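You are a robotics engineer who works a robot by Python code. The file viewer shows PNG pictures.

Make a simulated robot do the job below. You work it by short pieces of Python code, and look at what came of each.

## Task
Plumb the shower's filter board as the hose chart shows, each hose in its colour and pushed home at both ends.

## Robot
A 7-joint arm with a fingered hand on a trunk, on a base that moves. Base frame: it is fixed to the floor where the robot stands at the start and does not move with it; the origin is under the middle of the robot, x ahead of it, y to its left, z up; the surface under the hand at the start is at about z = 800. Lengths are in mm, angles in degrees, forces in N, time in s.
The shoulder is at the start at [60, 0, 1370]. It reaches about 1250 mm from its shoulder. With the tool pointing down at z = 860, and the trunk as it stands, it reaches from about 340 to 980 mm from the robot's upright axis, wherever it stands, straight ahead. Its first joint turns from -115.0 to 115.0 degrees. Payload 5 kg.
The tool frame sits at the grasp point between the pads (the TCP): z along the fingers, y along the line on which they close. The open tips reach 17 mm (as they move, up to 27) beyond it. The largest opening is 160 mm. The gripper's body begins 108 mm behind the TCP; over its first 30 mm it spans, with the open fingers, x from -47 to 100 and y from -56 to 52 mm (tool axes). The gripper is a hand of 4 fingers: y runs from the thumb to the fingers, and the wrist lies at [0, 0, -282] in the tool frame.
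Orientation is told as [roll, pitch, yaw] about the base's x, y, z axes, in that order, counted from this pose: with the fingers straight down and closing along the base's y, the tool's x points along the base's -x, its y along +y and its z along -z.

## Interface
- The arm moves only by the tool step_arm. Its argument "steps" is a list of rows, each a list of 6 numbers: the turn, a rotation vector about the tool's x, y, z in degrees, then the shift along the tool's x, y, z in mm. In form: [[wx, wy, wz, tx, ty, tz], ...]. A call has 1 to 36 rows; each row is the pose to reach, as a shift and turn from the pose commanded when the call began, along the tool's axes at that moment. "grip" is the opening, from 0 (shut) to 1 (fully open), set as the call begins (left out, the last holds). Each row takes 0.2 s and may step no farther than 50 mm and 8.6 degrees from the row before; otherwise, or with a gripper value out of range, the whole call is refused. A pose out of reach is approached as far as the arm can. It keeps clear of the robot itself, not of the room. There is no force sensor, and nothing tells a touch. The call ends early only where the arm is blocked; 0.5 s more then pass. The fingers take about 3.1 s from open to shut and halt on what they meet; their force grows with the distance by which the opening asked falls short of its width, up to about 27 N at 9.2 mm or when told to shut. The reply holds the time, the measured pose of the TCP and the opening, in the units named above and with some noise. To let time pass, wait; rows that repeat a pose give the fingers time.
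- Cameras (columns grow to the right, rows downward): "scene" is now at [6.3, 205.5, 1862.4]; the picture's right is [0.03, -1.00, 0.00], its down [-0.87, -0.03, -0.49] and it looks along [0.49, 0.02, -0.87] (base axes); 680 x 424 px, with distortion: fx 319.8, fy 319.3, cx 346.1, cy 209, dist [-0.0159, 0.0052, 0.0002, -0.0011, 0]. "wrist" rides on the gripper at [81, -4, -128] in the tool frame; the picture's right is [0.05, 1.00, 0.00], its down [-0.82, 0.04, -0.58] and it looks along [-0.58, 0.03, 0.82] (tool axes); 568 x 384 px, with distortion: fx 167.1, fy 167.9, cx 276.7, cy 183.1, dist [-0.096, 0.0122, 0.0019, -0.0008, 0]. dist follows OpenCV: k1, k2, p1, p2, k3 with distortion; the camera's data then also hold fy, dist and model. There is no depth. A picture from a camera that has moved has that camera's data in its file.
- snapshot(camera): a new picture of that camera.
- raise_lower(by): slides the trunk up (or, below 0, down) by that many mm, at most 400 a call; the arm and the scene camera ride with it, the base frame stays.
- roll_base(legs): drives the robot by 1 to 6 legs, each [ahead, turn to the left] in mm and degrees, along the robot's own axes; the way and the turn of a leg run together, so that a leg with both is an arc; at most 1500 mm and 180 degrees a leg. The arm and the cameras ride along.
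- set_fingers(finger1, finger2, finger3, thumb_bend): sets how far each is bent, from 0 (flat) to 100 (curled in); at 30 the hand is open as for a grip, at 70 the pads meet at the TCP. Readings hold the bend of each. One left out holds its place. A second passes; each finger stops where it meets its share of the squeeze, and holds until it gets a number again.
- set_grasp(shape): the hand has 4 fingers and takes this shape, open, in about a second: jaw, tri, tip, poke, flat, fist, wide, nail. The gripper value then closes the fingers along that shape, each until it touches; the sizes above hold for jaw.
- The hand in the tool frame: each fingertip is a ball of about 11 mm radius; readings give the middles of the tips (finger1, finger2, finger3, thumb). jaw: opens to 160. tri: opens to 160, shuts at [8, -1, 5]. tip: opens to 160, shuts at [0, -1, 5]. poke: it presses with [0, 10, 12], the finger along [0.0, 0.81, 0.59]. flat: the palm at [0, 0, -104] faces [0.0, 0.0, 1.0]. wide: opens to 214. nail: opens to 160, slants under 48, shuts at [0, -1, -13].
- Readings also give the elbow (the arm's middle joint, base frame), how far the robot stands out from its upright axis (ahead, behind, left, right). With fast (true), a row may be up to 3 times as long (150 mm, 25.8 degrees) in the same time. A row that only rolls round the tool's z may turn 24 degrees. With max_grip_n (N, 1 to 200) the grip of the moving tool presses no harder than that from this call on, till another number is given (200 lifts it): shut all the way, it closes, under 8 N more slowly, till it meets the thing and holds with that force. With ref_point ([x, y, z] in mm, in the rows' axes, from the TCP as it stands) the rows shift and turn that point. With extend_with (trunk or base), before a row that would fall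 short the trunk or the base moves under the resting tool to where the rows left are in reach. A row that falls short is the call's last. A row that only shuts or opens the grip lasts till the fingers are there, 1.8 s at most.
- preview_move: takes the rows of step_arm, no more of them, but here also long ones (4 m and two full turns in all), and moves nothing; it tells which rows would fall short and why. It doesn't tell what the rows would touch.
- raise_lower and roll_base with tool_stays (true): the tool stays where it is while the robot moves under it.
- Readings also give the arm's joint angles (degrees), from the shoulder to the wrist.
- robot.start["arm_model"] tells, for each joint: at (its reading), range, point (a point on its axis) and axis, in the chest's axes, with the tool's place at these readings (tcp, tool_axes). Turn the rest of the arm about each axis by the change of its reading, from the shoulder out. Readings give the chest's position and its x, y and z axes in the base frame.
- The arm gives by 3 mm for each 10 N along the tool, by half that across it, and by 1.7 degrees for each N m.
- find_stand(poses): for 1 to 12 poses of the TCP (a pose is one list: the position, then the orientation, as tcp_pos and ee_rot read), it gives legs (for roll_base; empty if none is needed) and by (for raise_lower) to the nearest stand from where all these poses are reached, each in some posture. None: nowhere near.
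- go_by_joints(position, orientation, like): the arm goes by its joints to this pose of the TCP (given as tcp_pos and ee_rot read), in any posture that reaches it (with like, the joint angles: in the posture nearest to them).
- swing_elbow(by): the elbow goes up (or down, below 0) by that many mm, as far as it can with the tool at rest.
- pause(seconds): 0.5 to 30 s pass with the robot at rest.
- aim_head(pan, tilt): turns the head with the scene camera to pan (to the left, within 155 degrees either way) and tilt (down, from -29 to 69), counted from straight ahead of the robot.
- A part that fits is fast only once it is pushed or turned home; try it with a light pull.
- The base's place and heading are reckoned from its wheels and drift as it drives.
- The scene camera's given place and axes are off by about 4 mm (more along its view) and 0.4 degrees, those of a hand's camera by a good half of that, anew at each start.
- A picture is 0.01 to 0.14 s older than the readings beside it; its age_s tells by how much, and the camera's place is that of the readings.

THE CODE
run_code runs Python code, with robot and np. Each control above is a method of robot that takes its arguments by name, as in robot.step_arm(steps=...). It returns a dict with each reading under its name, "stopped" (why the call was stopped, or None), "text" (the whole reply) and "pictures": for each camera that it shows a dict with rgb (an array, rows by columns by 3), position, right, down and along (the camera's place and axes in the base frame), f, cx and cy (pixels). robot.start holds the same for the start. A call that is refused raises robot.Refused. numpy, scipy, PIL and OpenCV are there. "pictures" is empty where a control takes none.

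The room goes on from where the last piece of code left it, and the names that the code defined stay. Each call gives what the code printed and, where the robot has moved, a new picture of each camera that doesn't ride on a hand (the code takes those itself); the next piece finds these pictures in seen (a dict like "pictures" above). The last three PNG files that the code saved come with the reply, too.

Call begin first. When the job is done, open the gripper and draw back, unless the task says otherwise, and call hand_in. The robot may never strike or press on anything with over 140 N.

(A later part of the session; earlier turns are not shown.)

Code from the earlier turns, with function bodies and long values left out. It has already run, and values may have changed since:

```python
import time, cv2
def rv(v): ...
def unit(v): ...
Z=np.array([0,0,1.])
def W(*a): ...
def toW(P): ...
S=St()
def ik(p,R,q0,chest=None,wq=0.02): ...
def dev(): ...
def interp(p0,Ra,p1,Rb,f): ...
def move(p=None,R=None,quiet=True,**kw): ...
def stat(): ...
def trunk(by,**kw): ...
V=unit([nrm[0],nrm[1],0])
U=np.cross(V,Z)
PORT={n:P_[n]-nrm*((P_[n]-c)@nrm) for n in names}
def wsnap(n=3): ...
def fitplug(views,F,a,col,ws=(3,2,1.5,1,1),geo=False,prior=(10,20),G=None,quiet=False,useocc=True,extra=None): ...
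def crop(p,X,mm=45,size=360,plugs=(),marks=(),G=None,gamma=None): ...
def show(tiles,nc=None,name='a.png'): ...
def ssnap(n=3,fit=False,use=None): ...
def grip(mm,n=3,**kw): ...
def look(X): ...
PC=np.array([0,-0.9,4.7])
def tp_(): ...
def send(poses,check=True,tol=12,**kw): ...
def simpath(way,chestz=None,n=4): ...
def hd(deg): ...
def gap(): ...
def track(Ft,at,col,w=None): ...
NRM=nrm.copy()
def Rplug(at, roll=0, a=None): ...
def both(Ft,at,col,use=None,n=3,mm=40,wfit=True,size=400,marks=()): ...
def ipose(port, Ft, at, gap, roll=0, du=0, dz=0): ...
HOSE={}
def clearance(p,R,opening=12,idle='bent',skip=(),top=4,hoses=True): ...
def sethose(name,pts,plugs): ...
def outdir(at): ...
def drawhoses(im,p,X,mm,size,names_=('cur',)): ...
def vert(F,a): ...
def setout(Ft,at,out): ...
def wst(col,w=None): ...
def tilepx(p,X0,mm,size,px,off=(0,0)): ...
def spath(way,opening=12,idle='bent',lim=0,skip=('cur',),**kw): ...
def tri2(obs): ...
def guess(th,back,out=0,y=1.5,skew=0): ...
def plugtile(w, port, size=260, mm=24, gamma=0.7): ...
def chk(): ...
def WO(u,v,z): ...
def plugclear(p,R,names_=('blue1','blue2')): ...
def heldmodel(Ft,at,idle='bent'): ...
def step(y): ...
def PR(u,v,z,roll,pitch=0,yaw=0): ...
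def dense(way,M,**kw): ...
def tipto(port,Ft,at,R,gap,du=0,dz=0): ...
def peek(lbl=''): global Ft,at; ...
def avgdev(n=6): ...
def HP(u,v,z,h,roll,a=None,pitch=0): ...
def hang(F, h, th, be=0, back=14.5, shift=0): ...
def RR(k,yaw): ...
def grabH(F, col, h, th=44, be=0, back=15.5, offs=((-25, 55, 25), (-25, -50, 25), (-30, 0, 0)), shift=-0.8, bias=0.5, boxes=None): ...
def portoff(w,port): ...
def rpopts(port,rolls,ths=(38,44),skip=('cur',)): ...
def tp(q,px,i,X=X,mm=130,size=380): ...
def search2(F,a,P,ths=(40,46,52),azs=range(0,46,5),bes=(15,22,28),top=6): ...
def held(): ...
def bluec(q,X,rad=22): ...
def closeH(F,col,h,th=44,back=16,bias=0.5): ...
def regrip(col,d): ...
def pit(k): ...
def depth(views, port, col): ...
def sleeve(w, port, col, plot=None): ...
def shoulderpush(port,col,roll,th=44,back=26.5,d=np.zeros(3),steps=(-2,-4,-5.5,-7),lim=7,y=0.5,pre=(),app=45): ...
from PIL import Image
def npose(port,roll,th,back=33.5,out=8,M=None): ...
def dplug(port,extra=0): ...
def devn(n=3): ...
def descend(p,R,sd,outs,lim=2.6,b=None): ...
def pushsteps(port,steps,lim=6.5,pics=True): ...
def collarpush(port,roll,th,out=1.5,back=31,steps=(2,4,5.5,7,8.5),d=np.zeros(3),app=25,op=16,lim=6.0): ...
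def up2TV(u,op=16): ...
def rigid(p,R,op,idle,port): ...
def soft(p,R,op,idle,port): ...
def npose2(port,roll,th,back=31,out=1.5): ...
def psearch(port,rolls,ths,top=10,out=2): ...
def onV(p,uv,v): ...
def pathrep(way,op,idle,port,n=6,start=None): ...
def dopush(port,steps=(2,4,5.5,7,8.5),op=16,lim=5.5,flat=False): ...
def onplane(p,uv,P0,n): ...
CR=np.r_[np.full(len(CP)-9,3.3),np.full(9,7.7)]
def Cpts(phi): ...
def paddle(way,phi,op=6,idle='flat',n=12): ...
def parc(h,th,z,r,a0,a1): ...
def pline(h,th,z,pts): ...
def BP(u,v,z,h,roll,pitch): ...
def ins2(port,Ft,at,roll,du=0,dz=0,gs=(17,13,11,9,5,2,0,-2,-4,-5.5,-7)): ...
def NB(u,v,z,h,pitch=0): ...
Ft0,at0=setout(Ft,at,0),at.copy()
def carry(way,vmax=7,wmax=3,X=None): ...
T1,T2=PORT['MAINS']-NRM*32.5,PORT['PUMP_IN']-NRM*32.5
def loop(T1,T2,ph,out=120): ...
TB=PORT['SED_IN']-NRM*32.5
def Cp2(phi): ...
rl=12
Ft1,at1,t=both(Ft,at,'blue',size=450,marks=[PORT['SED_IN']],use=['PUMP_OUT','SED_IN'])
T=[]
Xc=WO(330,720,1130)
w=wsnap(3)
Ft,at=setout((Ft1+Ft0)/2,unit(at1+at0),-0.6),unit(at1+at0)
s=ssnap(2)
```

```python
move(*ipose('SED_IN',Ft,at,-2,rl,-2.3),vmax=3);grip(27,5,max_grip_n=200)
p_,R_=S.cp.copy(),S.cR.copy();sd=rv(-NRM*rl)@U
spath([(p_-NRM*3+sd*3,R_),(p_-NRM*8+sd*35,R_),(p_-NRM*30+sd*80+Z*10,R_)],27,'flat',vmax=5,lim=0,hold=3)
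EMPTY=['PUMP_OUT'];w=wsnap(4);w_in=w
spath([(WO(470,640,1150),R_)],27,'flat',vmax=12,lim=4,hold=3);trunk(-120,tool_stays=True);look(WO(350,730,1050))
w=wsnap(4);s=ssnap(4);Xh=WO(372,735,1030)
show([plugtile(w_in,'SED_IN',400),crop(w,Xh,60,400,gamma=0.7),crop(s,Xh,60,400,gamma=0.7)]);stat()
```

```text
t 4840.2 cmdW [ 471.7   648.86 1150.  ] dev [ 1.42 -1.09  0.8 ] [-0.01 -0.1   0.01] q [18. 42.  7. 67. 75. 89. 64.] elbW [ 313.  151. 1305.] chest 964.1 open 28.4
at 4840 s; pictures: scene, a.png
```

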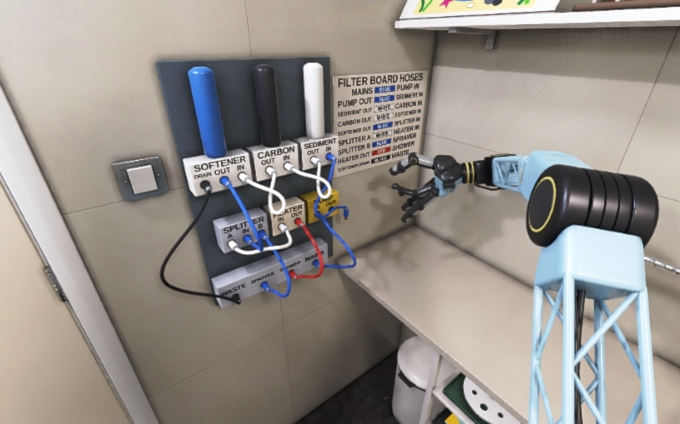

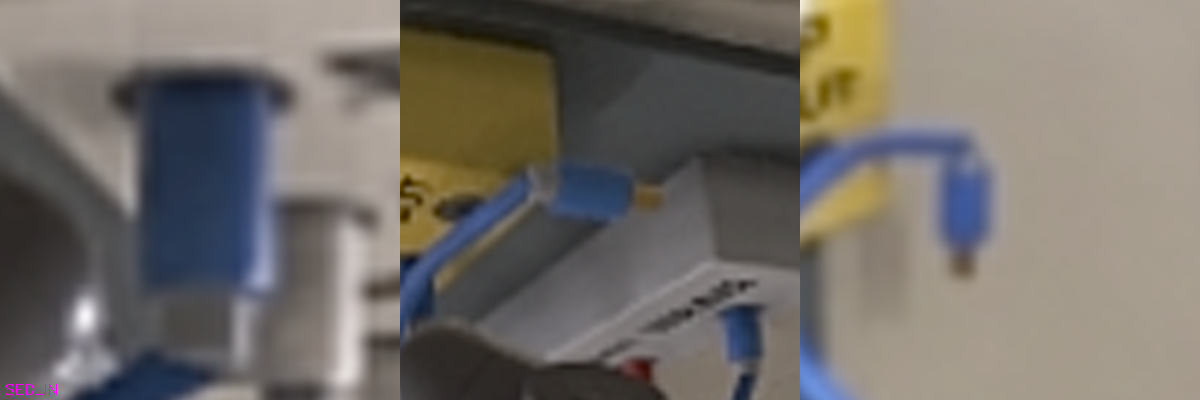

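```python
B=tri2([(w,tilepx(w,Xh,60,400,(132,182))),(s,tilepx(s,Xh,60,400,(172,148)))]);d=toW(B-TB);phi=np.degrees(np.arctan2(-d[1],-d[0]))%360;print(toW(B).round(1),d.round(1),phi)
F0,a0=fitplug([w,s],B-31*Z,-Z,'blue',extra=vert,ws=(4,3,2,1.5,1,1))
P_=Cp2(phi);HOSE['cur']=(P_[:-9],CR[:-9])
for h in (135,142,150,157):
    p_,R_=hang(F0,h,44,0,15.5,-0.8);q,e,el,wr=ik(p_,R_,np.array([10,45,5,60,50,90,150.]));print(h,clearance(p_,R_,30,'both',top=5),q.round(),round(e,1),wr.round())
    q,e,el,wr=ik(p_,R_,np.array([10,45,5,60,50,90,-150.]));print('      ',q.round(),round(e,1))
```

```text
[ 367.   749.9 1048.3] [  53.8   19.  -171.8] 199.42255282671638
plug F [ 365.58  751.03 1018.55] a [-0.001, 0.002, -1.0] [(57, 0.27), (51, 0.13)] sd [0.25 0.23 0.36 0.61 0.62]
135 [('f1/blue3', -12), ('f3/cur', 5), ('f2/cur', 7), ('f3/blue3', 7), ('th/cur', 10)] [-11.  43. -19.  61.  58.  80. 172.] 0.1 [ 506.  610. 1240.]
       [  15.   46.   33.   61.   21.   68. -172.] 0.1
142 [('f1/blue3', -5), ('f2/cur', 8), ('th/cur', 10), ('f3/blue3', 11), ('f3/cur', 17)] [ -5.  46.  -7.  54.  49.  84. 172.] 0.1 [ 522.  628. 1240.]
       [  17.   51.   43.   54.   12.   74. -172.] 0.1
150 [('f1/blue3', 5), ('f2/cur', 9), ('th/wall', 11), ('th/cur', 11), ('f3/blue3', 15)] [ -0.  51.   4.  45.  41.  90. 172.] 0.0 [ 538.  651. 1240.]
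       [  17.   59.   54.   45.   -0.   84. -172.] 0.1
157 [('th/wall', 3), ('f2/cur', 10), ('th/cur', 11), ('f1/blue3', 15), ('th/row2', 18)] [ -1.  57.   4.  34.  40.  98. 171.] 0.0 [ 549.  673. 1240.]
       [  14.   66.   69.   34.  -16.   94. -172.] 0.2
at 4840 s; pictures: none, as the robot has not moved
```

```python
for be in (8,14,20):
  for h in (144,150):
    p_,R_=hang(F0,h,44,be,15.5,-0.8);q,e,el,wr=ik(p_,R_,np.array([10,45,5,60,50,90,150.]));print(be,h,clearance(p_,R_,30,'both',top=5),q.round(),round(e,1))
ch=np.array(S.r['chest position'],float)
for cz in (850,1100,1200):
    ch[2]=cz;p_,R_=hang(F0,148,44,10,15.5,-0.8);q,e,el,wr=ik(p_,R_,np.array([10,45,5,60,50,90,150.]),ch);print(cz,q.round(),round(e,1),el.round())
```

```text
8 144 [('f1/blue3', 4), ('f2/cur', 5), ('th/cur', 12), ('th/wall', 14), ('f3/cur', 20)] [-20.  60. -57.  45.  88. 109. 172.] 7.0
8 150 [('f2/cur', 6), ('th/wall', 7), ('f1/blue3', 12), ('th/cur', 13), ('th/row2', 21)] [-17.  62. -54.  37.  88. 112. 172.] 7.4
14 144 [('f2/cur', 3), ('th/wall', 12), ('f1/blue3', 13), ('th/cur', 13), ('f2/row2', 21)] [-21.  60. -59.  47.  90. 111. 172.] 29.4
14 150 [('f2/cur', 4), ('th/wall', 5), ('th/cur', 14), ('f1/blue3', 19), ('th/row2', 21)] [-18.  62. -57.  40.  89. 115. 172.] 29.1
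20 144 [('f2/cur', 0), ('th/wall', 11), ('th/cur', 15), ('f2/row2', 21), ('f1/blue3', 22)] [-21.  61. -59.  49.  90. 114. 172.] 51.8
20 150 [('f2/cur', 2), ('th/wall', 4), ('th/cur', 15), ('th/row2', 20), ('f2/row2', 23)] [-18.  61. -54.  42.  86. 115. 172.] 51.2
850 [-19.  55. -59.  42.  90. 113. 172.] 51.6 [ 185.  334. 1119.]
1100 [ -3.  59.  -4.  46.  46.  90. 172.] 0.0 [ 275.  315. 1318.]
1200 [ -0.  64.   4.  50.  40.  82. 169.] 0.0 [ 299.  317. 1381.]
at 4840 s; pictures: none, as the robot has not moved
```

```python
hB=149;pG,RG=hang(F0,hB,44,0,15.5,-0.8)
way=[(WO(470,660,1110),interp(S.cp,S.cR,pG,RG,0.5)[1]),(pG-hd(hB)*70+Z*15-V*10,RG),(pG-hd(hB)*35,RG),(pG,RG)]
pathrep(way,30,'flat','PUMP_OUT');simpath(way,1180)
Fq,aq=guess(43,16,0,0);Bq=Fq-31*aq;pI,RI=ipose('PUMP_OUT',Fq,aq,25,12)
way2=[]
for f,b in ((0.1,(368,728,1050)),(0.5,(355,705,1052)),(0.85,(335,700,1051)),(1,(321,702,1050))):
    R_=interp(pG,RG,pI,RI,f)[1];way2.append((WO(b[0]-1.7,b[1]-8.9,b[2])-R_@Bq,R_))
keep=HOSE.pop('cur');pathrep(way2+[ipose('PUMP_OUT',Fq,aq,0,12)],12,'bent','PUMP_OUT',start=(pG,RG));HOSE['cur']=keep
for roll in (0,12,25): print(roll,clearance(*ipose('PUMP_OUT',Fq,aq,0,roll),27,'both',top=6,skip=('cur',)))
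simpath(way+way2,1180)
```

```text
[ 472.  669. 1110.] ('wrist/backwall', 79) ('f3/blue3', 129.3)
[ 428.  703. 1052.] ('th/wall', 58) ('f3/blue3', 85.1)
[ 398.  731. 1037.] ('th/wall', 30) ('f1/blue3', 46.1)
[ 368.  749. 1037.] ('th/wall', 12) ('f1/blue3', 21.2)
[ 472.  669. 1110.] [13. 50.  4. 74. 61. 72. 97.] 0.0 elb [ 331.  205. 1470.] wr [ 630.  485. 1254.]
[ 428.  703. 1052.] [  4.  57.   2.  59.  43.  78. 155.] 0.0 elb [ 311.  275. 1415.] wr [ 596.  602. 1255.]
[ 398.  731. 1037.] [  1.  58.   2.  58.  44.  76. 156.] 0.0 elb [ 299.  291. 1407.] wr [ 566.  630. 1240.]
[ 368.  749. 1037.] [ -1.  58.   2.  60.  44.  74. 157.] 0.0 elb [ 284.  300. 1411.] wr [ 536.  648. 1240.]
[ 371.  728. 1038.] ('th/row2', 17) ('f1/blue3', 3.6)
[ 360.  712. 1043.] ('th/row2', 23) ('f3/blue3', -8.8)
[ 339.  711. 1048.] ('th/row2', 27) ('f3/blue3', -13.6)
[ 324.  714. 1050.] ('th/row2', 33) ('f3/blue3', 5.0)
[ 322.  745. 1050.] ('th/row2', 3) ('f3/blue3', 14.2)
0 [('th/row2', 3), ('f2/row2', 4), ('f3/blue3', 18), ('f3/row3', 30), ('f1/board', 31), ('f1/row3', 33)]
12 [('th/row2', 3), ('f2/row2', 4), ('f3/blue3', 26), ('th/blue3', 30), ('f1/board', 32), ('f3/row3', 32)]
25 [('th/row2', 3), ('f2/row2', 3), ('th/blue3', 25), ('f3/blue3', 36), ('f1/board', 39), ('f1/wall', 40)]
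[ 472.  669. 1110.] [13. 50.  4. 74. 61. 72. 97.] 0.0 elb [ 331.  205. 1470.] wr [ 630.  485. 1254.]
[ 428.  703. 1052.] [  4.  57.   2.  59.  43.  78. 155.] 0.0 elb [ 311.  275. 1415.] wr [ 596.  602. 1255.]
[ 398.  731. 1037.] [  1.  58.   2.  58.  44.  76. 156.] 0.0 elb [ 299.  291. 1407.] wr [ 566.  630. 1240.]
[ 368.  749. 1037.] [ -1.  58.   2.  60.  44.  74. 157.] 0.0 elb [ 284.  300. 1411.] wr [ 536.  648. 1240.]
[ 371.  728. 1038.] [  1.  53.   2.  69.  48.  68. 143.] 0.0 elb [ 284.  277. 1443.] wr [ 533.  606. 1234.]
[ 360.  712. 1043.] [ 6. 49.  5. 85. 70. 61. 87.] 0.0 elb [ 295.  240. 1474.] wr [ 516.  524. 1184.]
[ 339.  711. 1048.] [ 8. 53.  7. 88. 83. 70. 44.] 0.0 elb [ 319.  242. 1447.] wr [ 514.  501. 1118.]
[ 324.  714. 1050.] [ 8. 56.  7. 87. 86. 76. 29.] 0.0 elb [ 327.  251. 1427.] wr [ 512.  507. 1089.]
at 4840 s; pictures: none, as the robot has not moved
```

```python
trunk(215,tool_stays=True);grip(30,2)
spath(way[:2],30,'flat',vmax=12,wmax=5,hold=2,lim=5);stat()
vs=[]
for x,y,z in ((-62,42,35),(-85,-45,38),(-55,0,5),(-32,0,0)):
    spath([(pG+hd(hB)*x+hd(hB+90)*y+Z*z,RG)],30,'flat',vmax=8,wmax=5,hold=5,lim=4);print(S.q.round(),clearance(S.cp,S.cR,30,'flat',top=2))
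    if x!=-55: vs.append(wsnap(4))
F1,a1=fitplug(vs,F0,-Z,'blue',extra=vert,ws=(5,4,3,2,1.5,1,1));print(toW(F1),toW(a1))
show([crop(q,F1-14*a1,40,350,[(F1,a1)],gamma=0.55) for q in vs])
```

```text
t 4849.7 cmdW [ 428.33  703.21 1052.43] dev [0.56 0.29 0.87] [-0.13  0.2  -0.08] q [ -3.  58. -15.  58.  55.  84. 151.] elbW [ 275.  307. 1405.] chest 1175.3 open 31.0
[ -5.  52. -15.  67.  55.  82. 149.] [('th/cur', 49), ('f2/blue3', 75)]
[ -1.  66. -13.  37.  55.  91. 160.] [('th/wall', 17), ('palm/wall', 63)]
[ -5.  59. -15.  57.  56.  83. 152.] [('th/wall', 40), ('th/cur', 41)]
[ -6.  59. -14.  58.  56.  81. 152.] [('th/cur', 23), ('f2/cur', 26)]
plug F [ 364.18  752.29 1016.71] a [-0.005, -0.006, -1.0] [(41, 0.36), (37, 0.21), (62, 0.32)] sd [0.44 0.48 0.28 0.72 0.56]
[ 364.18  752.29 1016.71] [-0.01 -0.01 -1.  ]
at 4862 s; pictures: scene, a.png
```

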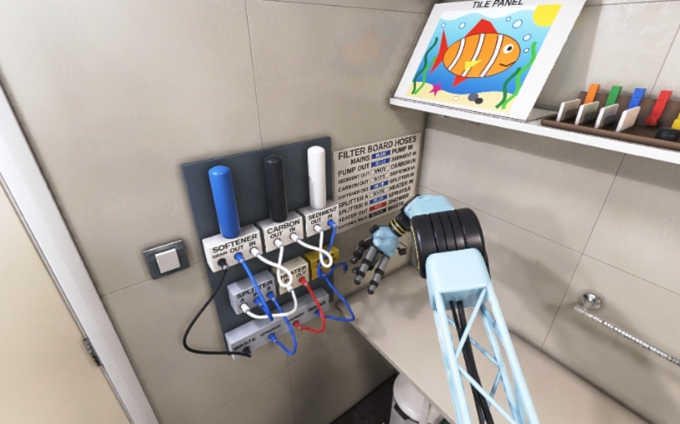

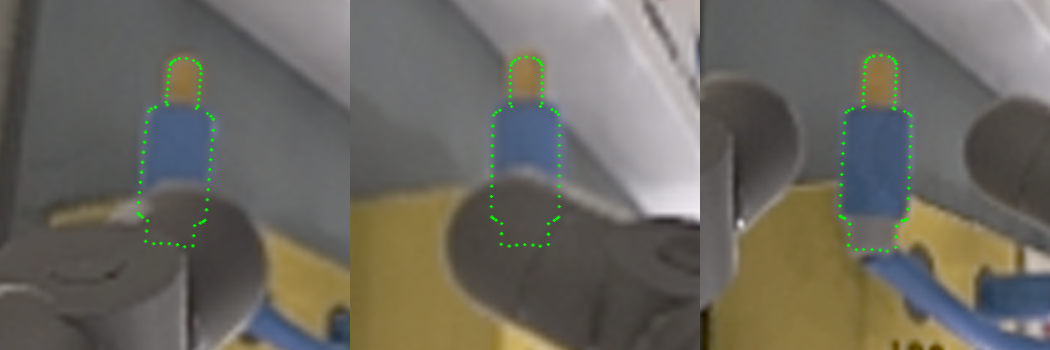

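```python
hB=148;Ft,at=closeH(F1,'blue',hB,44,15.5,0.0);stat()
```

```text
[('th/wall', 12), ('th/row2', 20), ('f2/row2', 21)]
moved [-1.6   0.8  -0.14] dev [ 0.74 -0.64 -1.49]
Traceback (most recent call last):
  File "code439", line 1, in <module>
    hB=148;Ft,at=closeH(F1,'blue',hB,44,15.5,0.0);stat()
                 ~~~~~~^^^^^^^^^^^^^^^^^^^^^^^^^^
  File "code347", line 10, in closeH
    for f in (4,8,13,20,27): grip(0,4,max_grip_n=f);x,w=wst(col);l.append(x);chk()
                                                                             ~~~^^
  File "code222", line 2, in chk
    if S.open<8 or gap()<7: raise Halt('grip lost/weak %s %.1f'%(S.open,gap()))
                            ^^^^^^^^^^^^^^^^^^^^^^^^^^^^^^^^^^^^^^^^^^^^^^^^^^^
Halt: grip lost/weak 7.3 10.0
at 4872 s; pictures: scene, a.png
```

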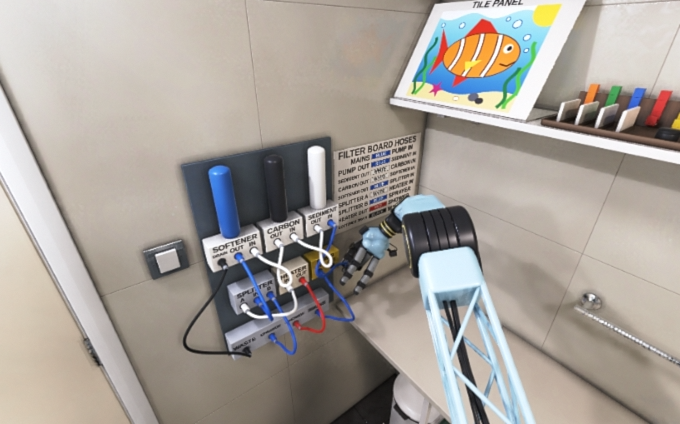

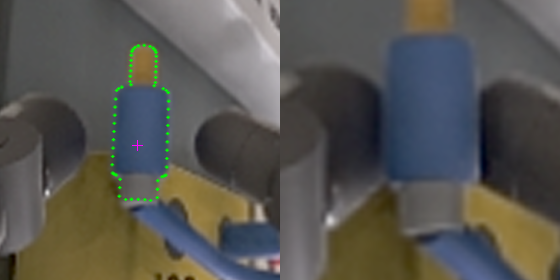

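```python
print(tp_());w=wsnap(4);print(wst('blue',w)[0])
Fq,aq=guess(44,15.5,-4,0.8);Ft,at,t=track(Fq,aq,'blue',w);print('back',(Ft-PC)@at,'out',(Ft-PC)@outdir(at))
show([crop(w,S.cp+S.cR@PC,35,500,gamma=0.6),cv2.resize(t,(500,500))])
```

```text
[30.1, 107.5, -1.6] [-0.5, 13.5, 5.9] [-30.5, 107.0, -2.3] [-0.3, -17.4, 3.6] open 7.3 bend [17.0, 68.0, 17.0, 68.0]
16.2
t 4872.3 F [12.6 -0.2 15.6] th 43.7 skew -2.4 tip [275.7 140.1] rear [275.9 185.6] gap 10.0
back 16.520641846389008 out -1.6126508942573172
at 4872 s; pictures: a.png
```

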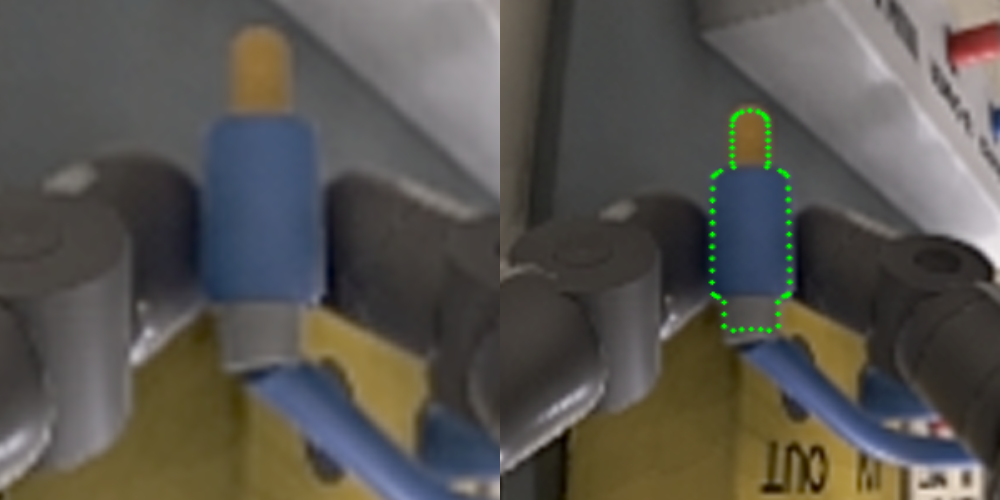

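```python
grip(0,2,max_grip_n=3);grip(28,7,max_grip_n=200);send([(S.cp,S.cR)]*8);v0=wsnap(4);pG,RG=S.cp.copy(),S.cR.copy()
vs=[]
for x,y,z in ((-30,0,0),(-45,0,30),(-55,40,48),(-80,-42,52),(-45,0,30),(-30,0,0)):
    spath([(pG+hd(hB)*x+hd(hB+90)*y+Z*z,RG)],30,'flat',vmax=8,wmax=5,hold=5,lim=4)
    if x!=-45: vs.append(wsnap(4))
F2,a2=fitplug(vs,F1-hd(hB)*3,-Z,'blue',extra=vert,ws=(5,4,3,2,1.5,1,1));print(toW(F2-F1))
for q in [v0,vs[0],vs[-1]]:
    Fx,ax=fitplug([q],F2,-Z,'blue',extra=vert,ws=(4,3,2,1.5,1,1,1),quiet=True);print('single',((Fx-F1)@hd(hB)).round(1),((Fx-F1)@hd(hB+90)).round(1),(Fx-F1)[2].round(1))
show([crop(q,F2-14*a2,35,300,[(F2,a2)],gamma=0.55) for q in [v0]+vs])
```

```text
plug F [ 368.4   747.08 1016.63] a [-0.034, 0.021, -0.999] [(63, 0.22), (61, 0.29), (56, 0.18), (62, 0.31)] sd [0.27 0.29 0.21 0.74 0.55]
[ 4.22 -5.21 -0.08]
single -3.3 2.3 -0.6
single -2.2 2.2 -1.4
single -6.2 2.5 0.1
at 4895 s; pictures: scene, a.png
```

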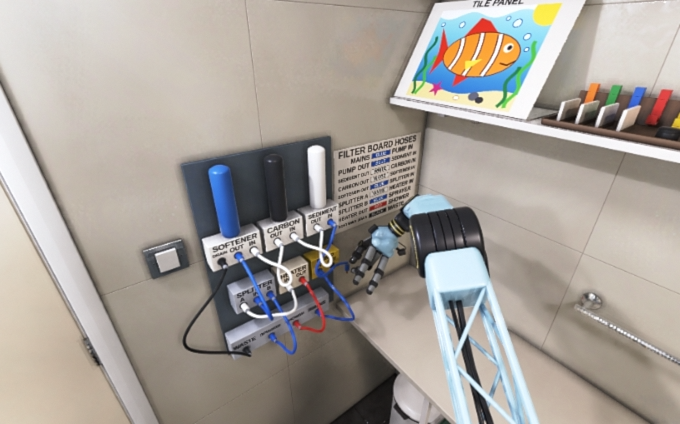

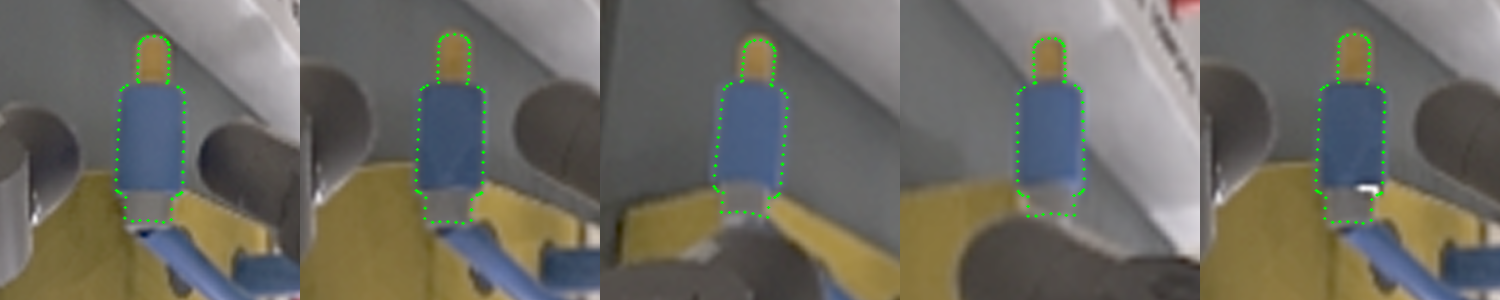

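```python
p_,R_=hang(F2,hB,44,0,15.5,-0.8);move(p_,R_,vmax=4,hold=6);w0=wsnap(4)
for mm in (24,20,17): grip(mm,3)
grip(0,8,max_grip_n=2);x,w=wst('blue');print(x,S.open,gap(),toW(dev()[0]))
Fq,aq=guess(44,15.5,0,0.8);Ft,at,t=track(Fq,aq,'blue',w);print('back',(Ft-PC)@at,'out',(Ft-PC)@outdir(at))
show([crop(w0,S.cp+S.cR@PC,35,400,[(F2,-Z)],gamma=0.6),crop(w,S.cp+S.cR@PC,25,400,gamma=0.6),cv2.resize(t,(400,400))])
```

```text
14.9 13.9 14.827922072037609 [ 0.49 -0.47 -1.71]
t 4902.7 F [ 9.  -0.1 18.5] th 41.9 skew -0.9 tip [275.9 142.6] rear [275.  186.7] gap 14.8
back 16.288288513877248 out 2.526780542279677
at 4903 s; pictures: scene, a.png
```

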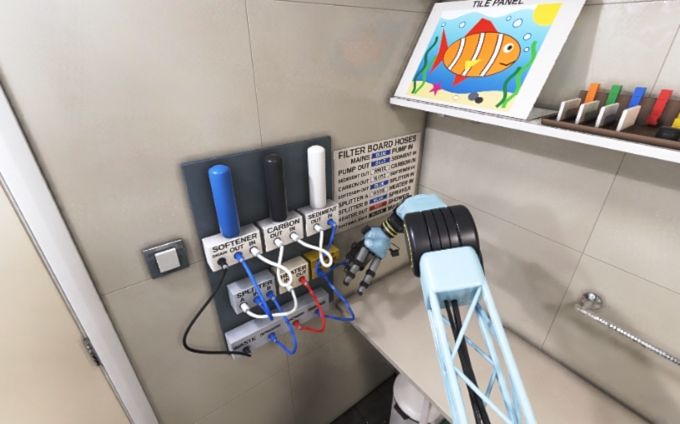

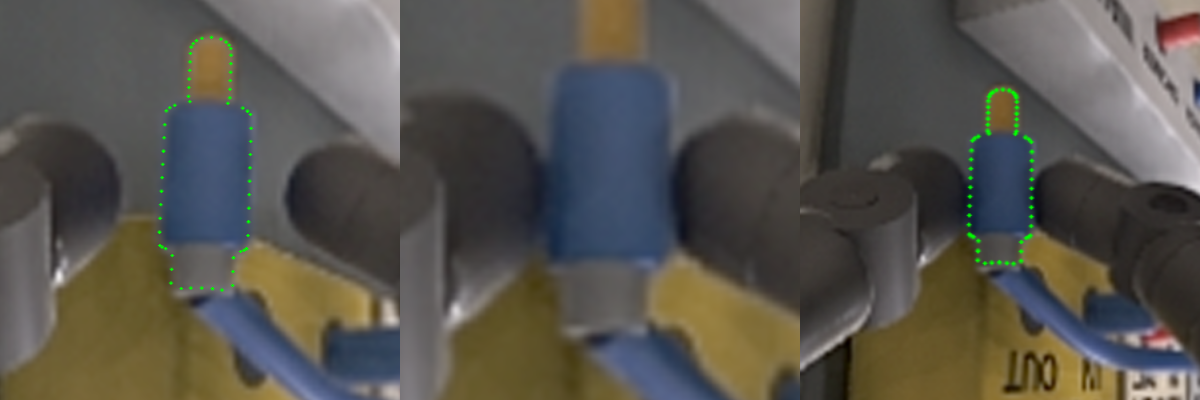

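```python
l=[]
for f in (4,8,13,20,27):
    grip(0,4,max_grip_n=f);x,w=wst('blue');l.append((x,S.open,round(gap(),1)))
    if S.open<9: break
print(l);Ft,at,t=track(Fq,aq,'blue',w);print('back',(Ft-PC)@at,'out',(Ft-PC)@outdir(at))
s=ssnap(3);Xb=WO(320,700,1020)
im=crop(s,Xb,200,700,gamma=0.8);drawhoses(im,s,Xb,200,700,('blue3','cur'))
show([crop(w,S.cp+S.cR@PC,25,700,gamma=0.6),im])
```

```text
[(13.9, 13.9, np.float64(13.2)), (13.5, 14.2, np.float64(12.2)), (13.2, 13.0, np.float64(12.2)), (13.1, 13.0, np.float64(11.3)), (12.6, 12.8, np.float64(11.3))]
t 4907.4 F [ 8.8  0.  17.9] th 41.5 skew -2.2 tip [275.7 143. ] rear [275.8 187.2] gap 11.3
back 15.669859536946797 out 2.1036378778997675
at 4907 s; pictures: scene, a.png
```

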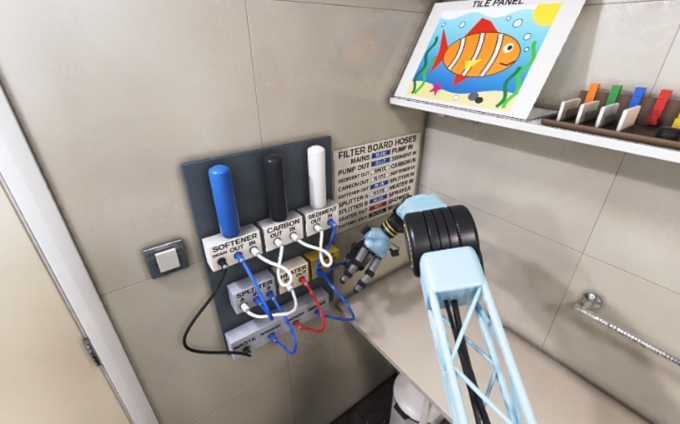

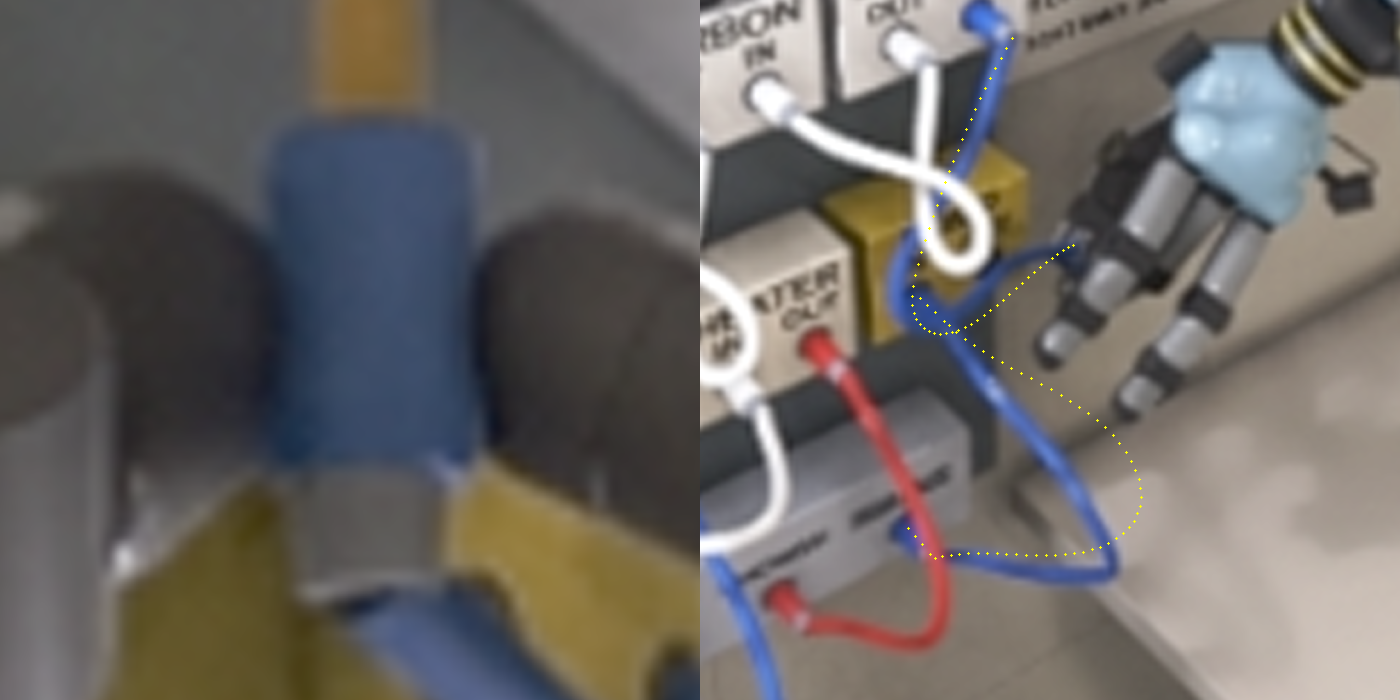

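```python
n=unit(np.cross(T2-T1,hd(290)));pts=[T2]+[onplane(s,tilepx(s,Xb,200,700,x),T1,n) for x in ((290,390),(360,470),(410,560),(380,578),(310,568))]+[T1];print(toW(np.array(pts)).round())
sethose('blue3',pts,[(PORT['MAINS'],NRM),(PORT['PUMP_IN'],NRM)]);HOSE.pop('cur',None)
at=guess(42.8,15,skew=-2.2)[1];Ft=setout(Ft,at,0.5);Ft0,at0=Ft.copy(),at.copy();Bt=Ft-31*at;rl=18
pI,RI=ipose('PUMP_OUT',Ft,at,25,rl);way2=[]
for f,b in ((0.05,(376,730,1053)),(0.45,(385,712,1062)),(0.9,(375,700,1060)),(1,(345,695,1052))):
    R_=interp(S.cp,S.cR,pI,RI,f)[1];way2.append((W(*b)-R_@Bt,R_));print(np.linalg.norm(W(*b)-TB).round(),end=' ')
way2+=[ipose('PUMP_OUT',Ft,at,33,rl),(pI,RI)]
print();pathrep(way2,12,'bent','PUMP_OUT');simpath(way2)
```

```text
[[ 268.  731. 1050.]
 [ 276.  703. 1019.]
 [ 290.  657.  987.]
 [ 298.  622.  942.]
 [ 291.  639.  919.]
 [ 273.  682.  901.]
 [ 253.  732.  880.]]
179.0 175.0 174.0 175.0 
[ 380.  730. 1041.] ('th/row2', 22) ('f3/blue3', 34.7)
[ 391.  719. 1054.] ('th/row2', 33) ('f3/blue3', 39.4)
[ 379.  712. 1060.] ('th/row2', 39) ('f3/blue3', 45.2)
[ 348.  707. 1054.] ('th/row2', 37) ('f3/blue3', 60.0)
[ 322.  712. 1052.] ('th/PUMP_IN', 33.9) ('th/blue3', 33.8)
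[ 322.  720. 1052.] ('th/row2', 27) ('th/blue3', 31.3)
[ 380.  730. 1041.] [ -7.  55. -14.  65.  58.  77. 146.] 0.0 elb [ 247.  313. 1427.] wr [ 543.  618. 1242.]
[ 391.  719. 1054.] [ -4.  50. -12.  79.  73.  69.  95.] 0.0 elb [ 252.  282. 1463.] wr [ 541.  543. 1214.]
[ 379.  712. 1060.] [ -1.  53. -10.  84.  89.  79.  42.] 0.0 elb [ 277.  280. 1443.] wr [ 550.  504. 1143.]
[ 348.  707. 1054.] [ -2.  53. -10.  87.  91.  81.  29.] 0.0 elb [ 272.  286. 1441.] wr [ 528.  500. 1120.]
[ 322.  712. 1052.] [ -4.  52. -10.  90.  93.  80.  28.] 0.0 elb [ 258.  290. 1448.] wr [ 501.  505. 1118.]
[ 322.  720. 1052.] [ -4.  53. -10.  88.  93.  80.  29.] 0.0 elb [ 258.  293. 1444.] wr [ 501.  513. 1118.]
at 4907 s; pictures: none, as the robot has not moved
```

```python
T=[]
for p_,R_ in way2:
    spath([(p_,R_)],vmax=5,wmax=3,hold=1);chk();w=wsnap(2);T.append(cv2.resize(w['rgb'][20:330,110:450],(340,310)))
track(Ft0,at0,'blue',w);trunk(-200,tool_stays=True);look(WO(320,720,1050));send([(S.cp,S.cR)]*3);stat()
Ft1,at1,t=both(Ft,at,'blue',size=450,marks=[PORT['PUMP_OUT']],use=['PUMP_OUT']);show(T,6,'b.png');show(t+[crop(S.s,WO(320,720,1100),170,450,gamma=0.8)])
portoff(wsnap(4),'PUMP_OUT');print(toW(dev()[0]))
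```

```text
t 4921.0 F [10.5  0.1 14.3] th 42.8 skew -2.7 tip [275.7 142.7] rear [276.2 188.3] gap 11.3
t 4926.2 cmdW [ 321.51  719.84 1051.75] dev [ 1.26 -1.13 -0.05] [-0.15  0.1   0.04] q [ 9. 39. 10. 86. 78. 72. 46.] elbW [ 261.  187. 1338.] chest 976.5 open 12.8
t 4926.2 ports 0 1 xw [ 0.8  -0.11 -0.03  0.01  0.06  0.02] F [11.7  1.  13. ] th 45.6 skew -2.7 back 14.1 out -2.2 open 12.8
PUMP_OUT [-0.7  0.   0.8] rms 0.19 ell 0.06 rad 11.0 view [-0.82  0.48 -0.3 ]
[ 1.26 -1.13 -0.05]
at 4926 s; pictures: scene, a.png
```

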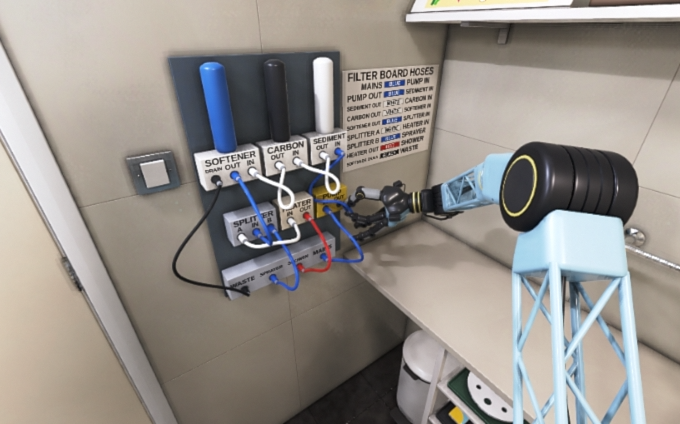

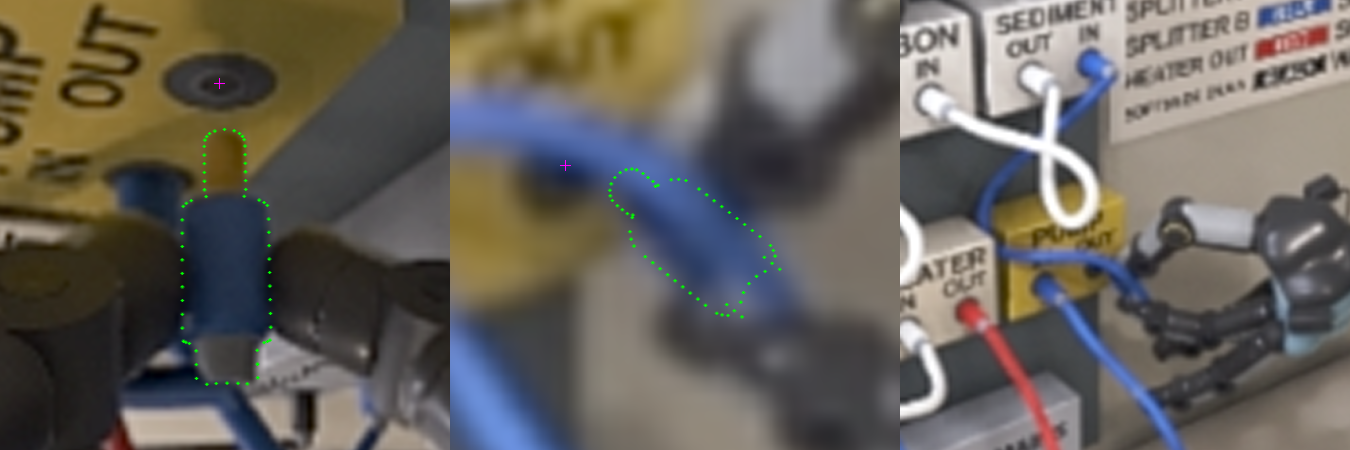

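```python
at=unit(at1+at0);Ft=setout((Ft1+Ft0)/2,at,-1.0)
ins2('PUMP_OUT',Ft,at,rl,du=-1.2,dz=0.6)
s=ssnap(2);Image.fromarray(crop(s,Xc,170,600,gamma=0.8)).save('b.png')
```

```text
[(17, -0.2), (13, -0.6), (11, -0.5), (9, 1.3), (5, 1.2), (2, 3.8), (0, 5.1), (-2, 5.7), (-4, 5.4), (-5.5, 5.7), (-7, 7.1)] 13.0 [ 2.7 -8.  -0.9] [-0.2  0.2  0.4]
at 4936 s; pictures: scene, a.png, b.png
```

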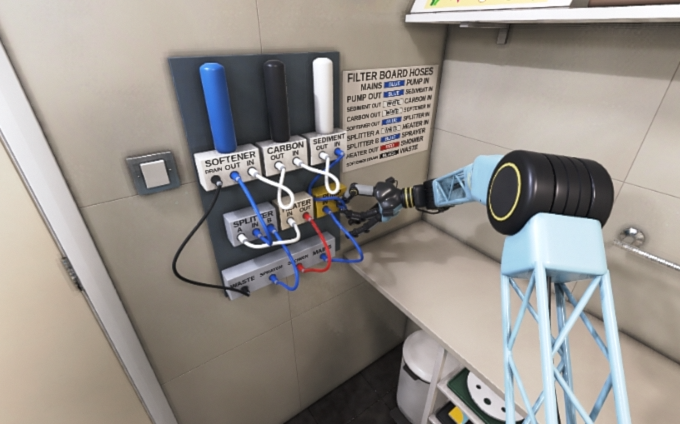

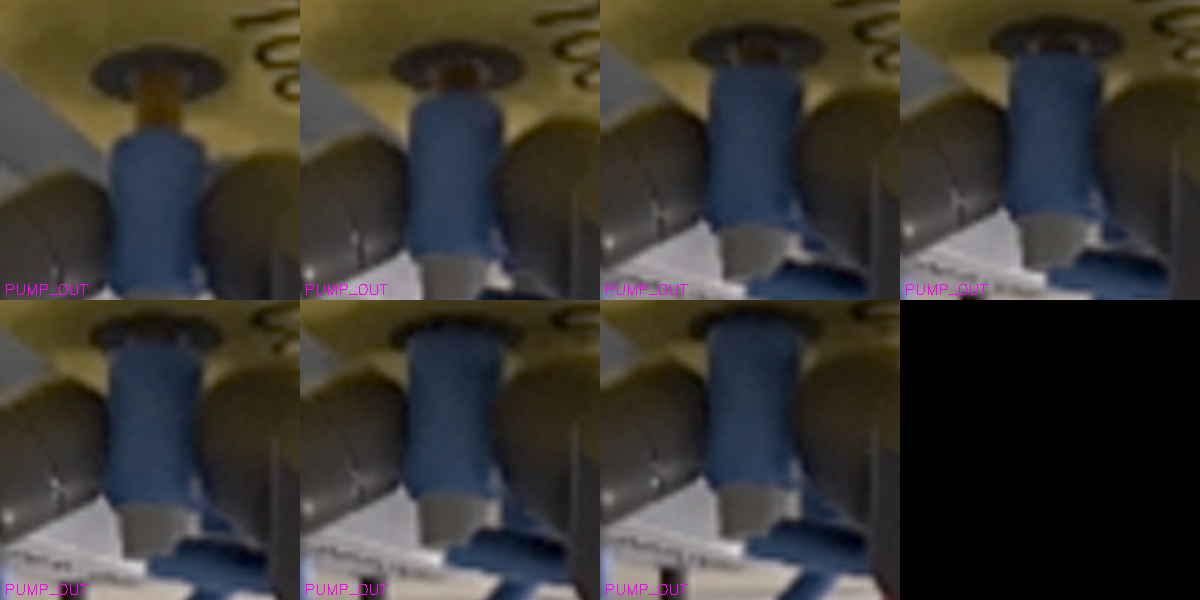

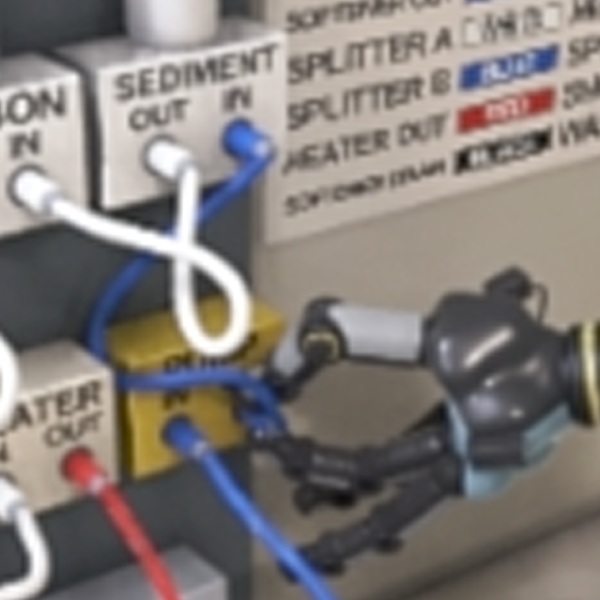

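```python
move(*ipose('PUMP_OUT',Ft,at,-1,rl,0.3,0.3),vmax=3);grip(22,5,max_grip_n=200);EMPTY=[]
pP,RP,sdP=npose2('PUMP_OUT',rl,46,30,1.5);pP=pP+U*-0.5+Z*0.3
move(pP,RP,vmax=3,wmax=2,hold=3)
T=dopush('PUMP_OUT',steps=(2,4,5.5,7),op=24);show(T,4,'a.png')
```

```text
grip [30.1, 94.8, 3.6] [0.1, 13.9, 4.5] [-30.2, 95.3, 3.9] [0.7, -17.0, 4.0] open 9.8 bend [27.0, 69.0, 27.0, 67.0] [ 0.2 -1.5  0.4]
2 [ 0.5 -2.4 -0.1] [ 0.1  0.3 -0.2] [ 0.1 13.9  4.5] [  0.7 -17.    4. ]
4 [ 0.8 -4.1  0.4] [-0.1  0.2 -0.1] [ 0.1 13.9  4.5] [  0.7 -17.    4. ]
5.5 [ 0.3 -4.9 -0.7] [-0.1  0.2 -0.1] [ 0.1 13.9  4.5] [  0.7 -17.    4. ]
at 4953 s; pictures: scene, a.png
```

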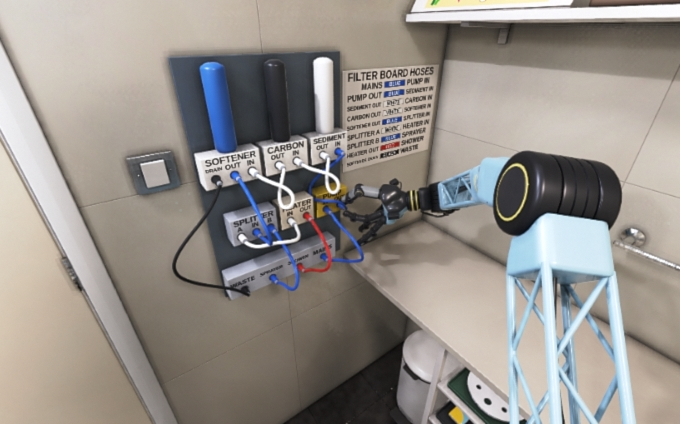

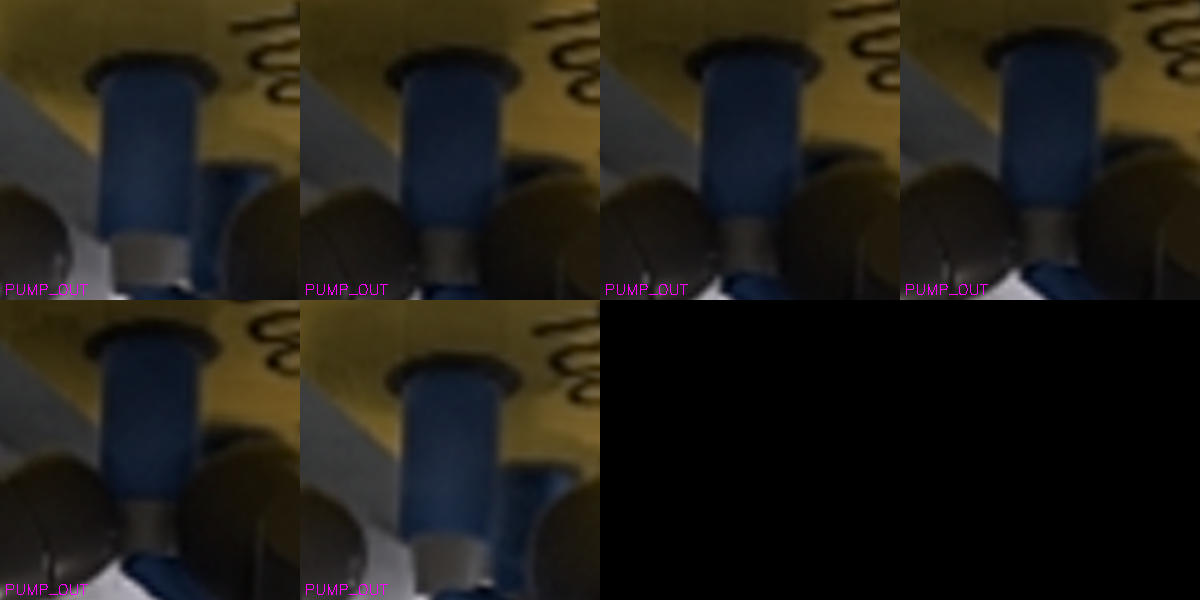

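```python
T=dopush('PUMP_OUT',steps=(3,5.5,7,8.5,9.5),op=24,lim=8.5);show(T,4,'a.png')
```

```text
grip [30.2, 95.5, 4.9] [-0.1, 13.1, 5.2] [-30.9, 95.1, 3.1] [0.0, -17.1, 3.4] open 10.9 bend [26.0, 69.0, 27.0, 67.0] [ 0.  -0.3 -0.4]
3 [ 0.7 -2.7 -0.2] [-0.1  0.2 -0.2] [-0.1 13.1  5.2] [  0.  -17.1   3.4]
5.5 [ 1.  -4.6 -0.1] [-0.2  0.1 -0.1] [-0.1 13.1  5.2] [  0.  -17.1   3.4]
7 [ 2.5 -6.7  0.2] [-0.2  0.1 -0. ] [-0.1 13.1  5.2] [  0.  -17.1   3.4]
8.5 [ 2.9 -6.7 -0.7] [-0.4  0.1  0.2] [-0.1 13.1  5.2] [  0.  -17.1   3.4]
9.5 [ 2.4 -7.4 -0.9] [-0.2  0.1 -0. ] [-0.1 13.1  5.2] [  0.  -17.1   3.4]
at 4966 s; pictures: scene, a.png
```

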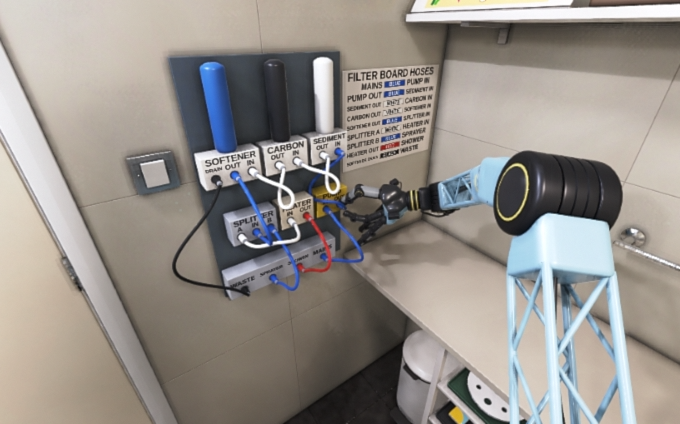

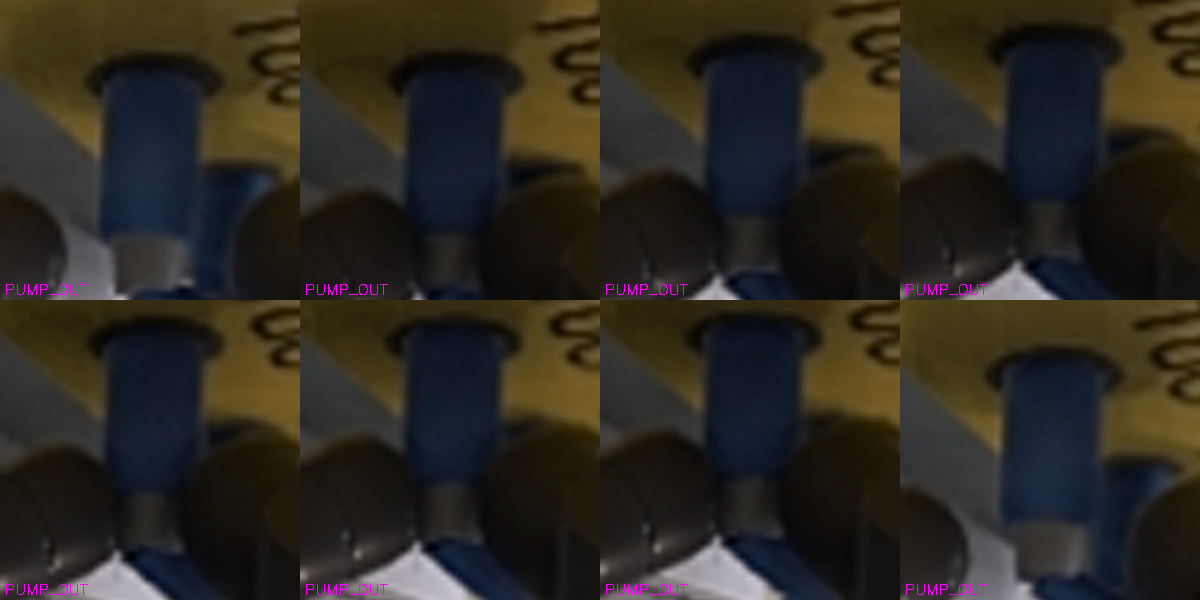

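```python
p_,R_=S.cp.copy(),S.cR.copy()
spath([(p_-NRM*2+sdP*25,R_),(p_-NRM*20+sdP*60,R_)],24,'flat',vmax=5,lim=3,hold=0)
Rg=Rplug(guess(76,16)[1],3);T=[]
way=[(WO(380,690,1085),Rg)];pathrep(way,24,'flat','PUMP_OUT');spath(way,24,'flat',vmax=10,wmax=4,hold=3,lim=4);w=wsnap(5);stat()
T+=[plugtile(w,n,380) for n in ('PUMP_OUT','PUMP_IN')]
trunk(130);send([(S.cp,S.cR)]*2);w=wsnap(5);T+=[plugtile(w,n,380) for n in ('SED_IN',)]
show(T,3,'a.png');stat()
```

```text
[ 382.  699. 1085.] ('th/row2', 46) ('f3/blue3', 88.1)
t 4972.0 cmdW [ 381.7   698.86 1085.  ] dev [ 0.52  0.1  -1.5 ] [0.04 0.16 0.19] q [  9.  68.  16.  33.  68. 114.  78.] elbW [ 360.  278. 1132.] chest 977.3 open 22.9
t 4974.5 cmdW [ 381.7   698.86 1215.  ] dev [ 0.95 -0.49 -0.1 ] [-0.06  0.19  0.09] q [  9.  68.  15.  33.  69. 114.  78.] elbW [ 357.  280. 1263.] chest 1107.6 open 22.9
at 4975 s; pictures: scene, a.png
```

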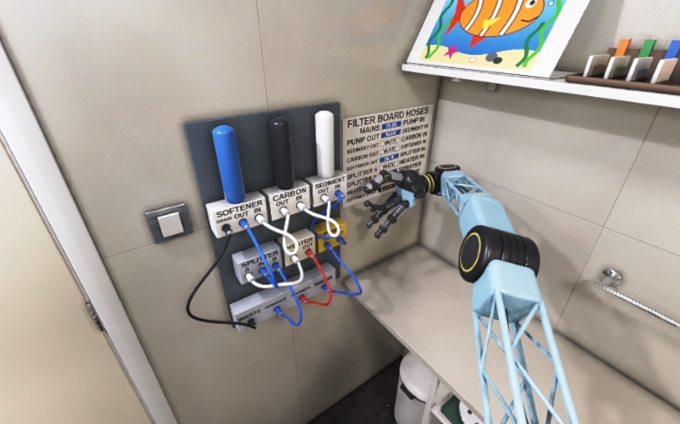

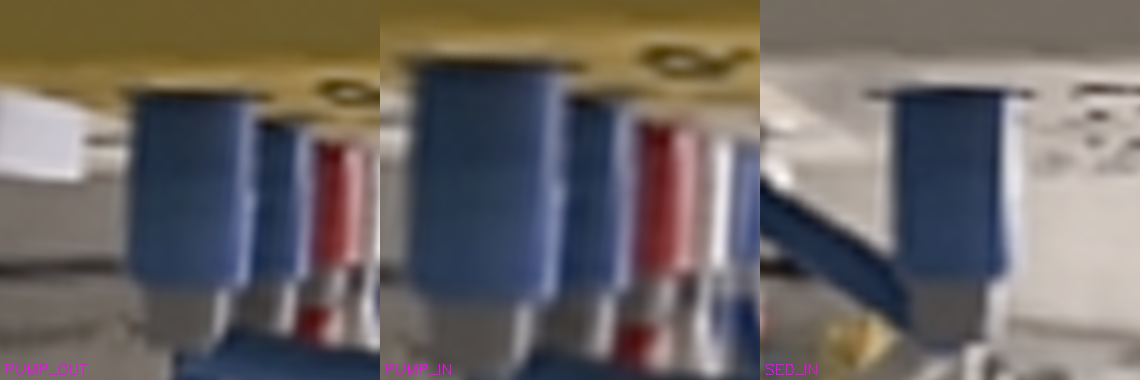

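```python
sethose('blue4',loop(PORT['PUMP_OUT']-NRM*32.5,PORT['SED_IN']-NRM*32.5,178,115),[(PORT['SED_IN'],NRM),(PORT['PUMP_OUT'],NRM)])
psearch('CAR_OUT',range(0,181,5),(-45,-35,25,30,35,45,52),top=14)
```

```text
CAR_OUT (20, -35, ('f3/cans', 10), ('th/white2', 2.3), ('f3/cans', 4))
CAR_OUT (15, -35, ('f3/cans', 10), ('palm/white2', 2.0), ('f3/cans', 4))
CAR_OUT (25, -35, ('f3/cans', 10), ('th/white2', -0.6), ('f3/cans', 4))
CAR_OUT (30, -35, ('f3/cans', 10), ('th/white2', -1.4), ('f3/cans', 4))
CAR_OUT (100, 30, ('f2/CAR_IN', 6.8), ('th/white1', -1.8), ('f1/row1', 1))
CAR_OUT (100, 35, ('f1/row1', 5), ('th/white1', 0.1), ('f1/row1', -1))
CAR_OUT (0, 25, ('th/row1', 15), ('f1/white2', -3.5), ('f1/row2', 15))
CAR_OUT (100, 25, ('f2/CAR_IN', 6.3), ('th/white1', -3.6), ('f1/row1', 4))
CAR_OUT (5, 25, ('th/row1', 15), ('f1/white2', -4.2), ('th/row1', 15))
CAR_OUT (35, -35, ('f3/cans', 10), ('th/white2', -4.9), ('f3/cans', 4))
CAR_OUT (10, -35, ('f3/cans', 10), ('palm/white2', -5.0), ('f3/cans', 4))
CAR_OUT (105, 30, ('f1/row1', 7), ('th/white1', -5.6), ('f1/row1', 1))
CAR_OUT (140, -45, ('f3/SOF_OUT', 9.9), ('f3/blue1', -6.3), ('f3/SOF_OUT', 9.1))
CAR_OUT (5, 30, ('th/row1', 15), ('f1/white2', -6.5), ('th/row1', 15))
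at 4975 s; pictures: none, as the robot has not moved
```

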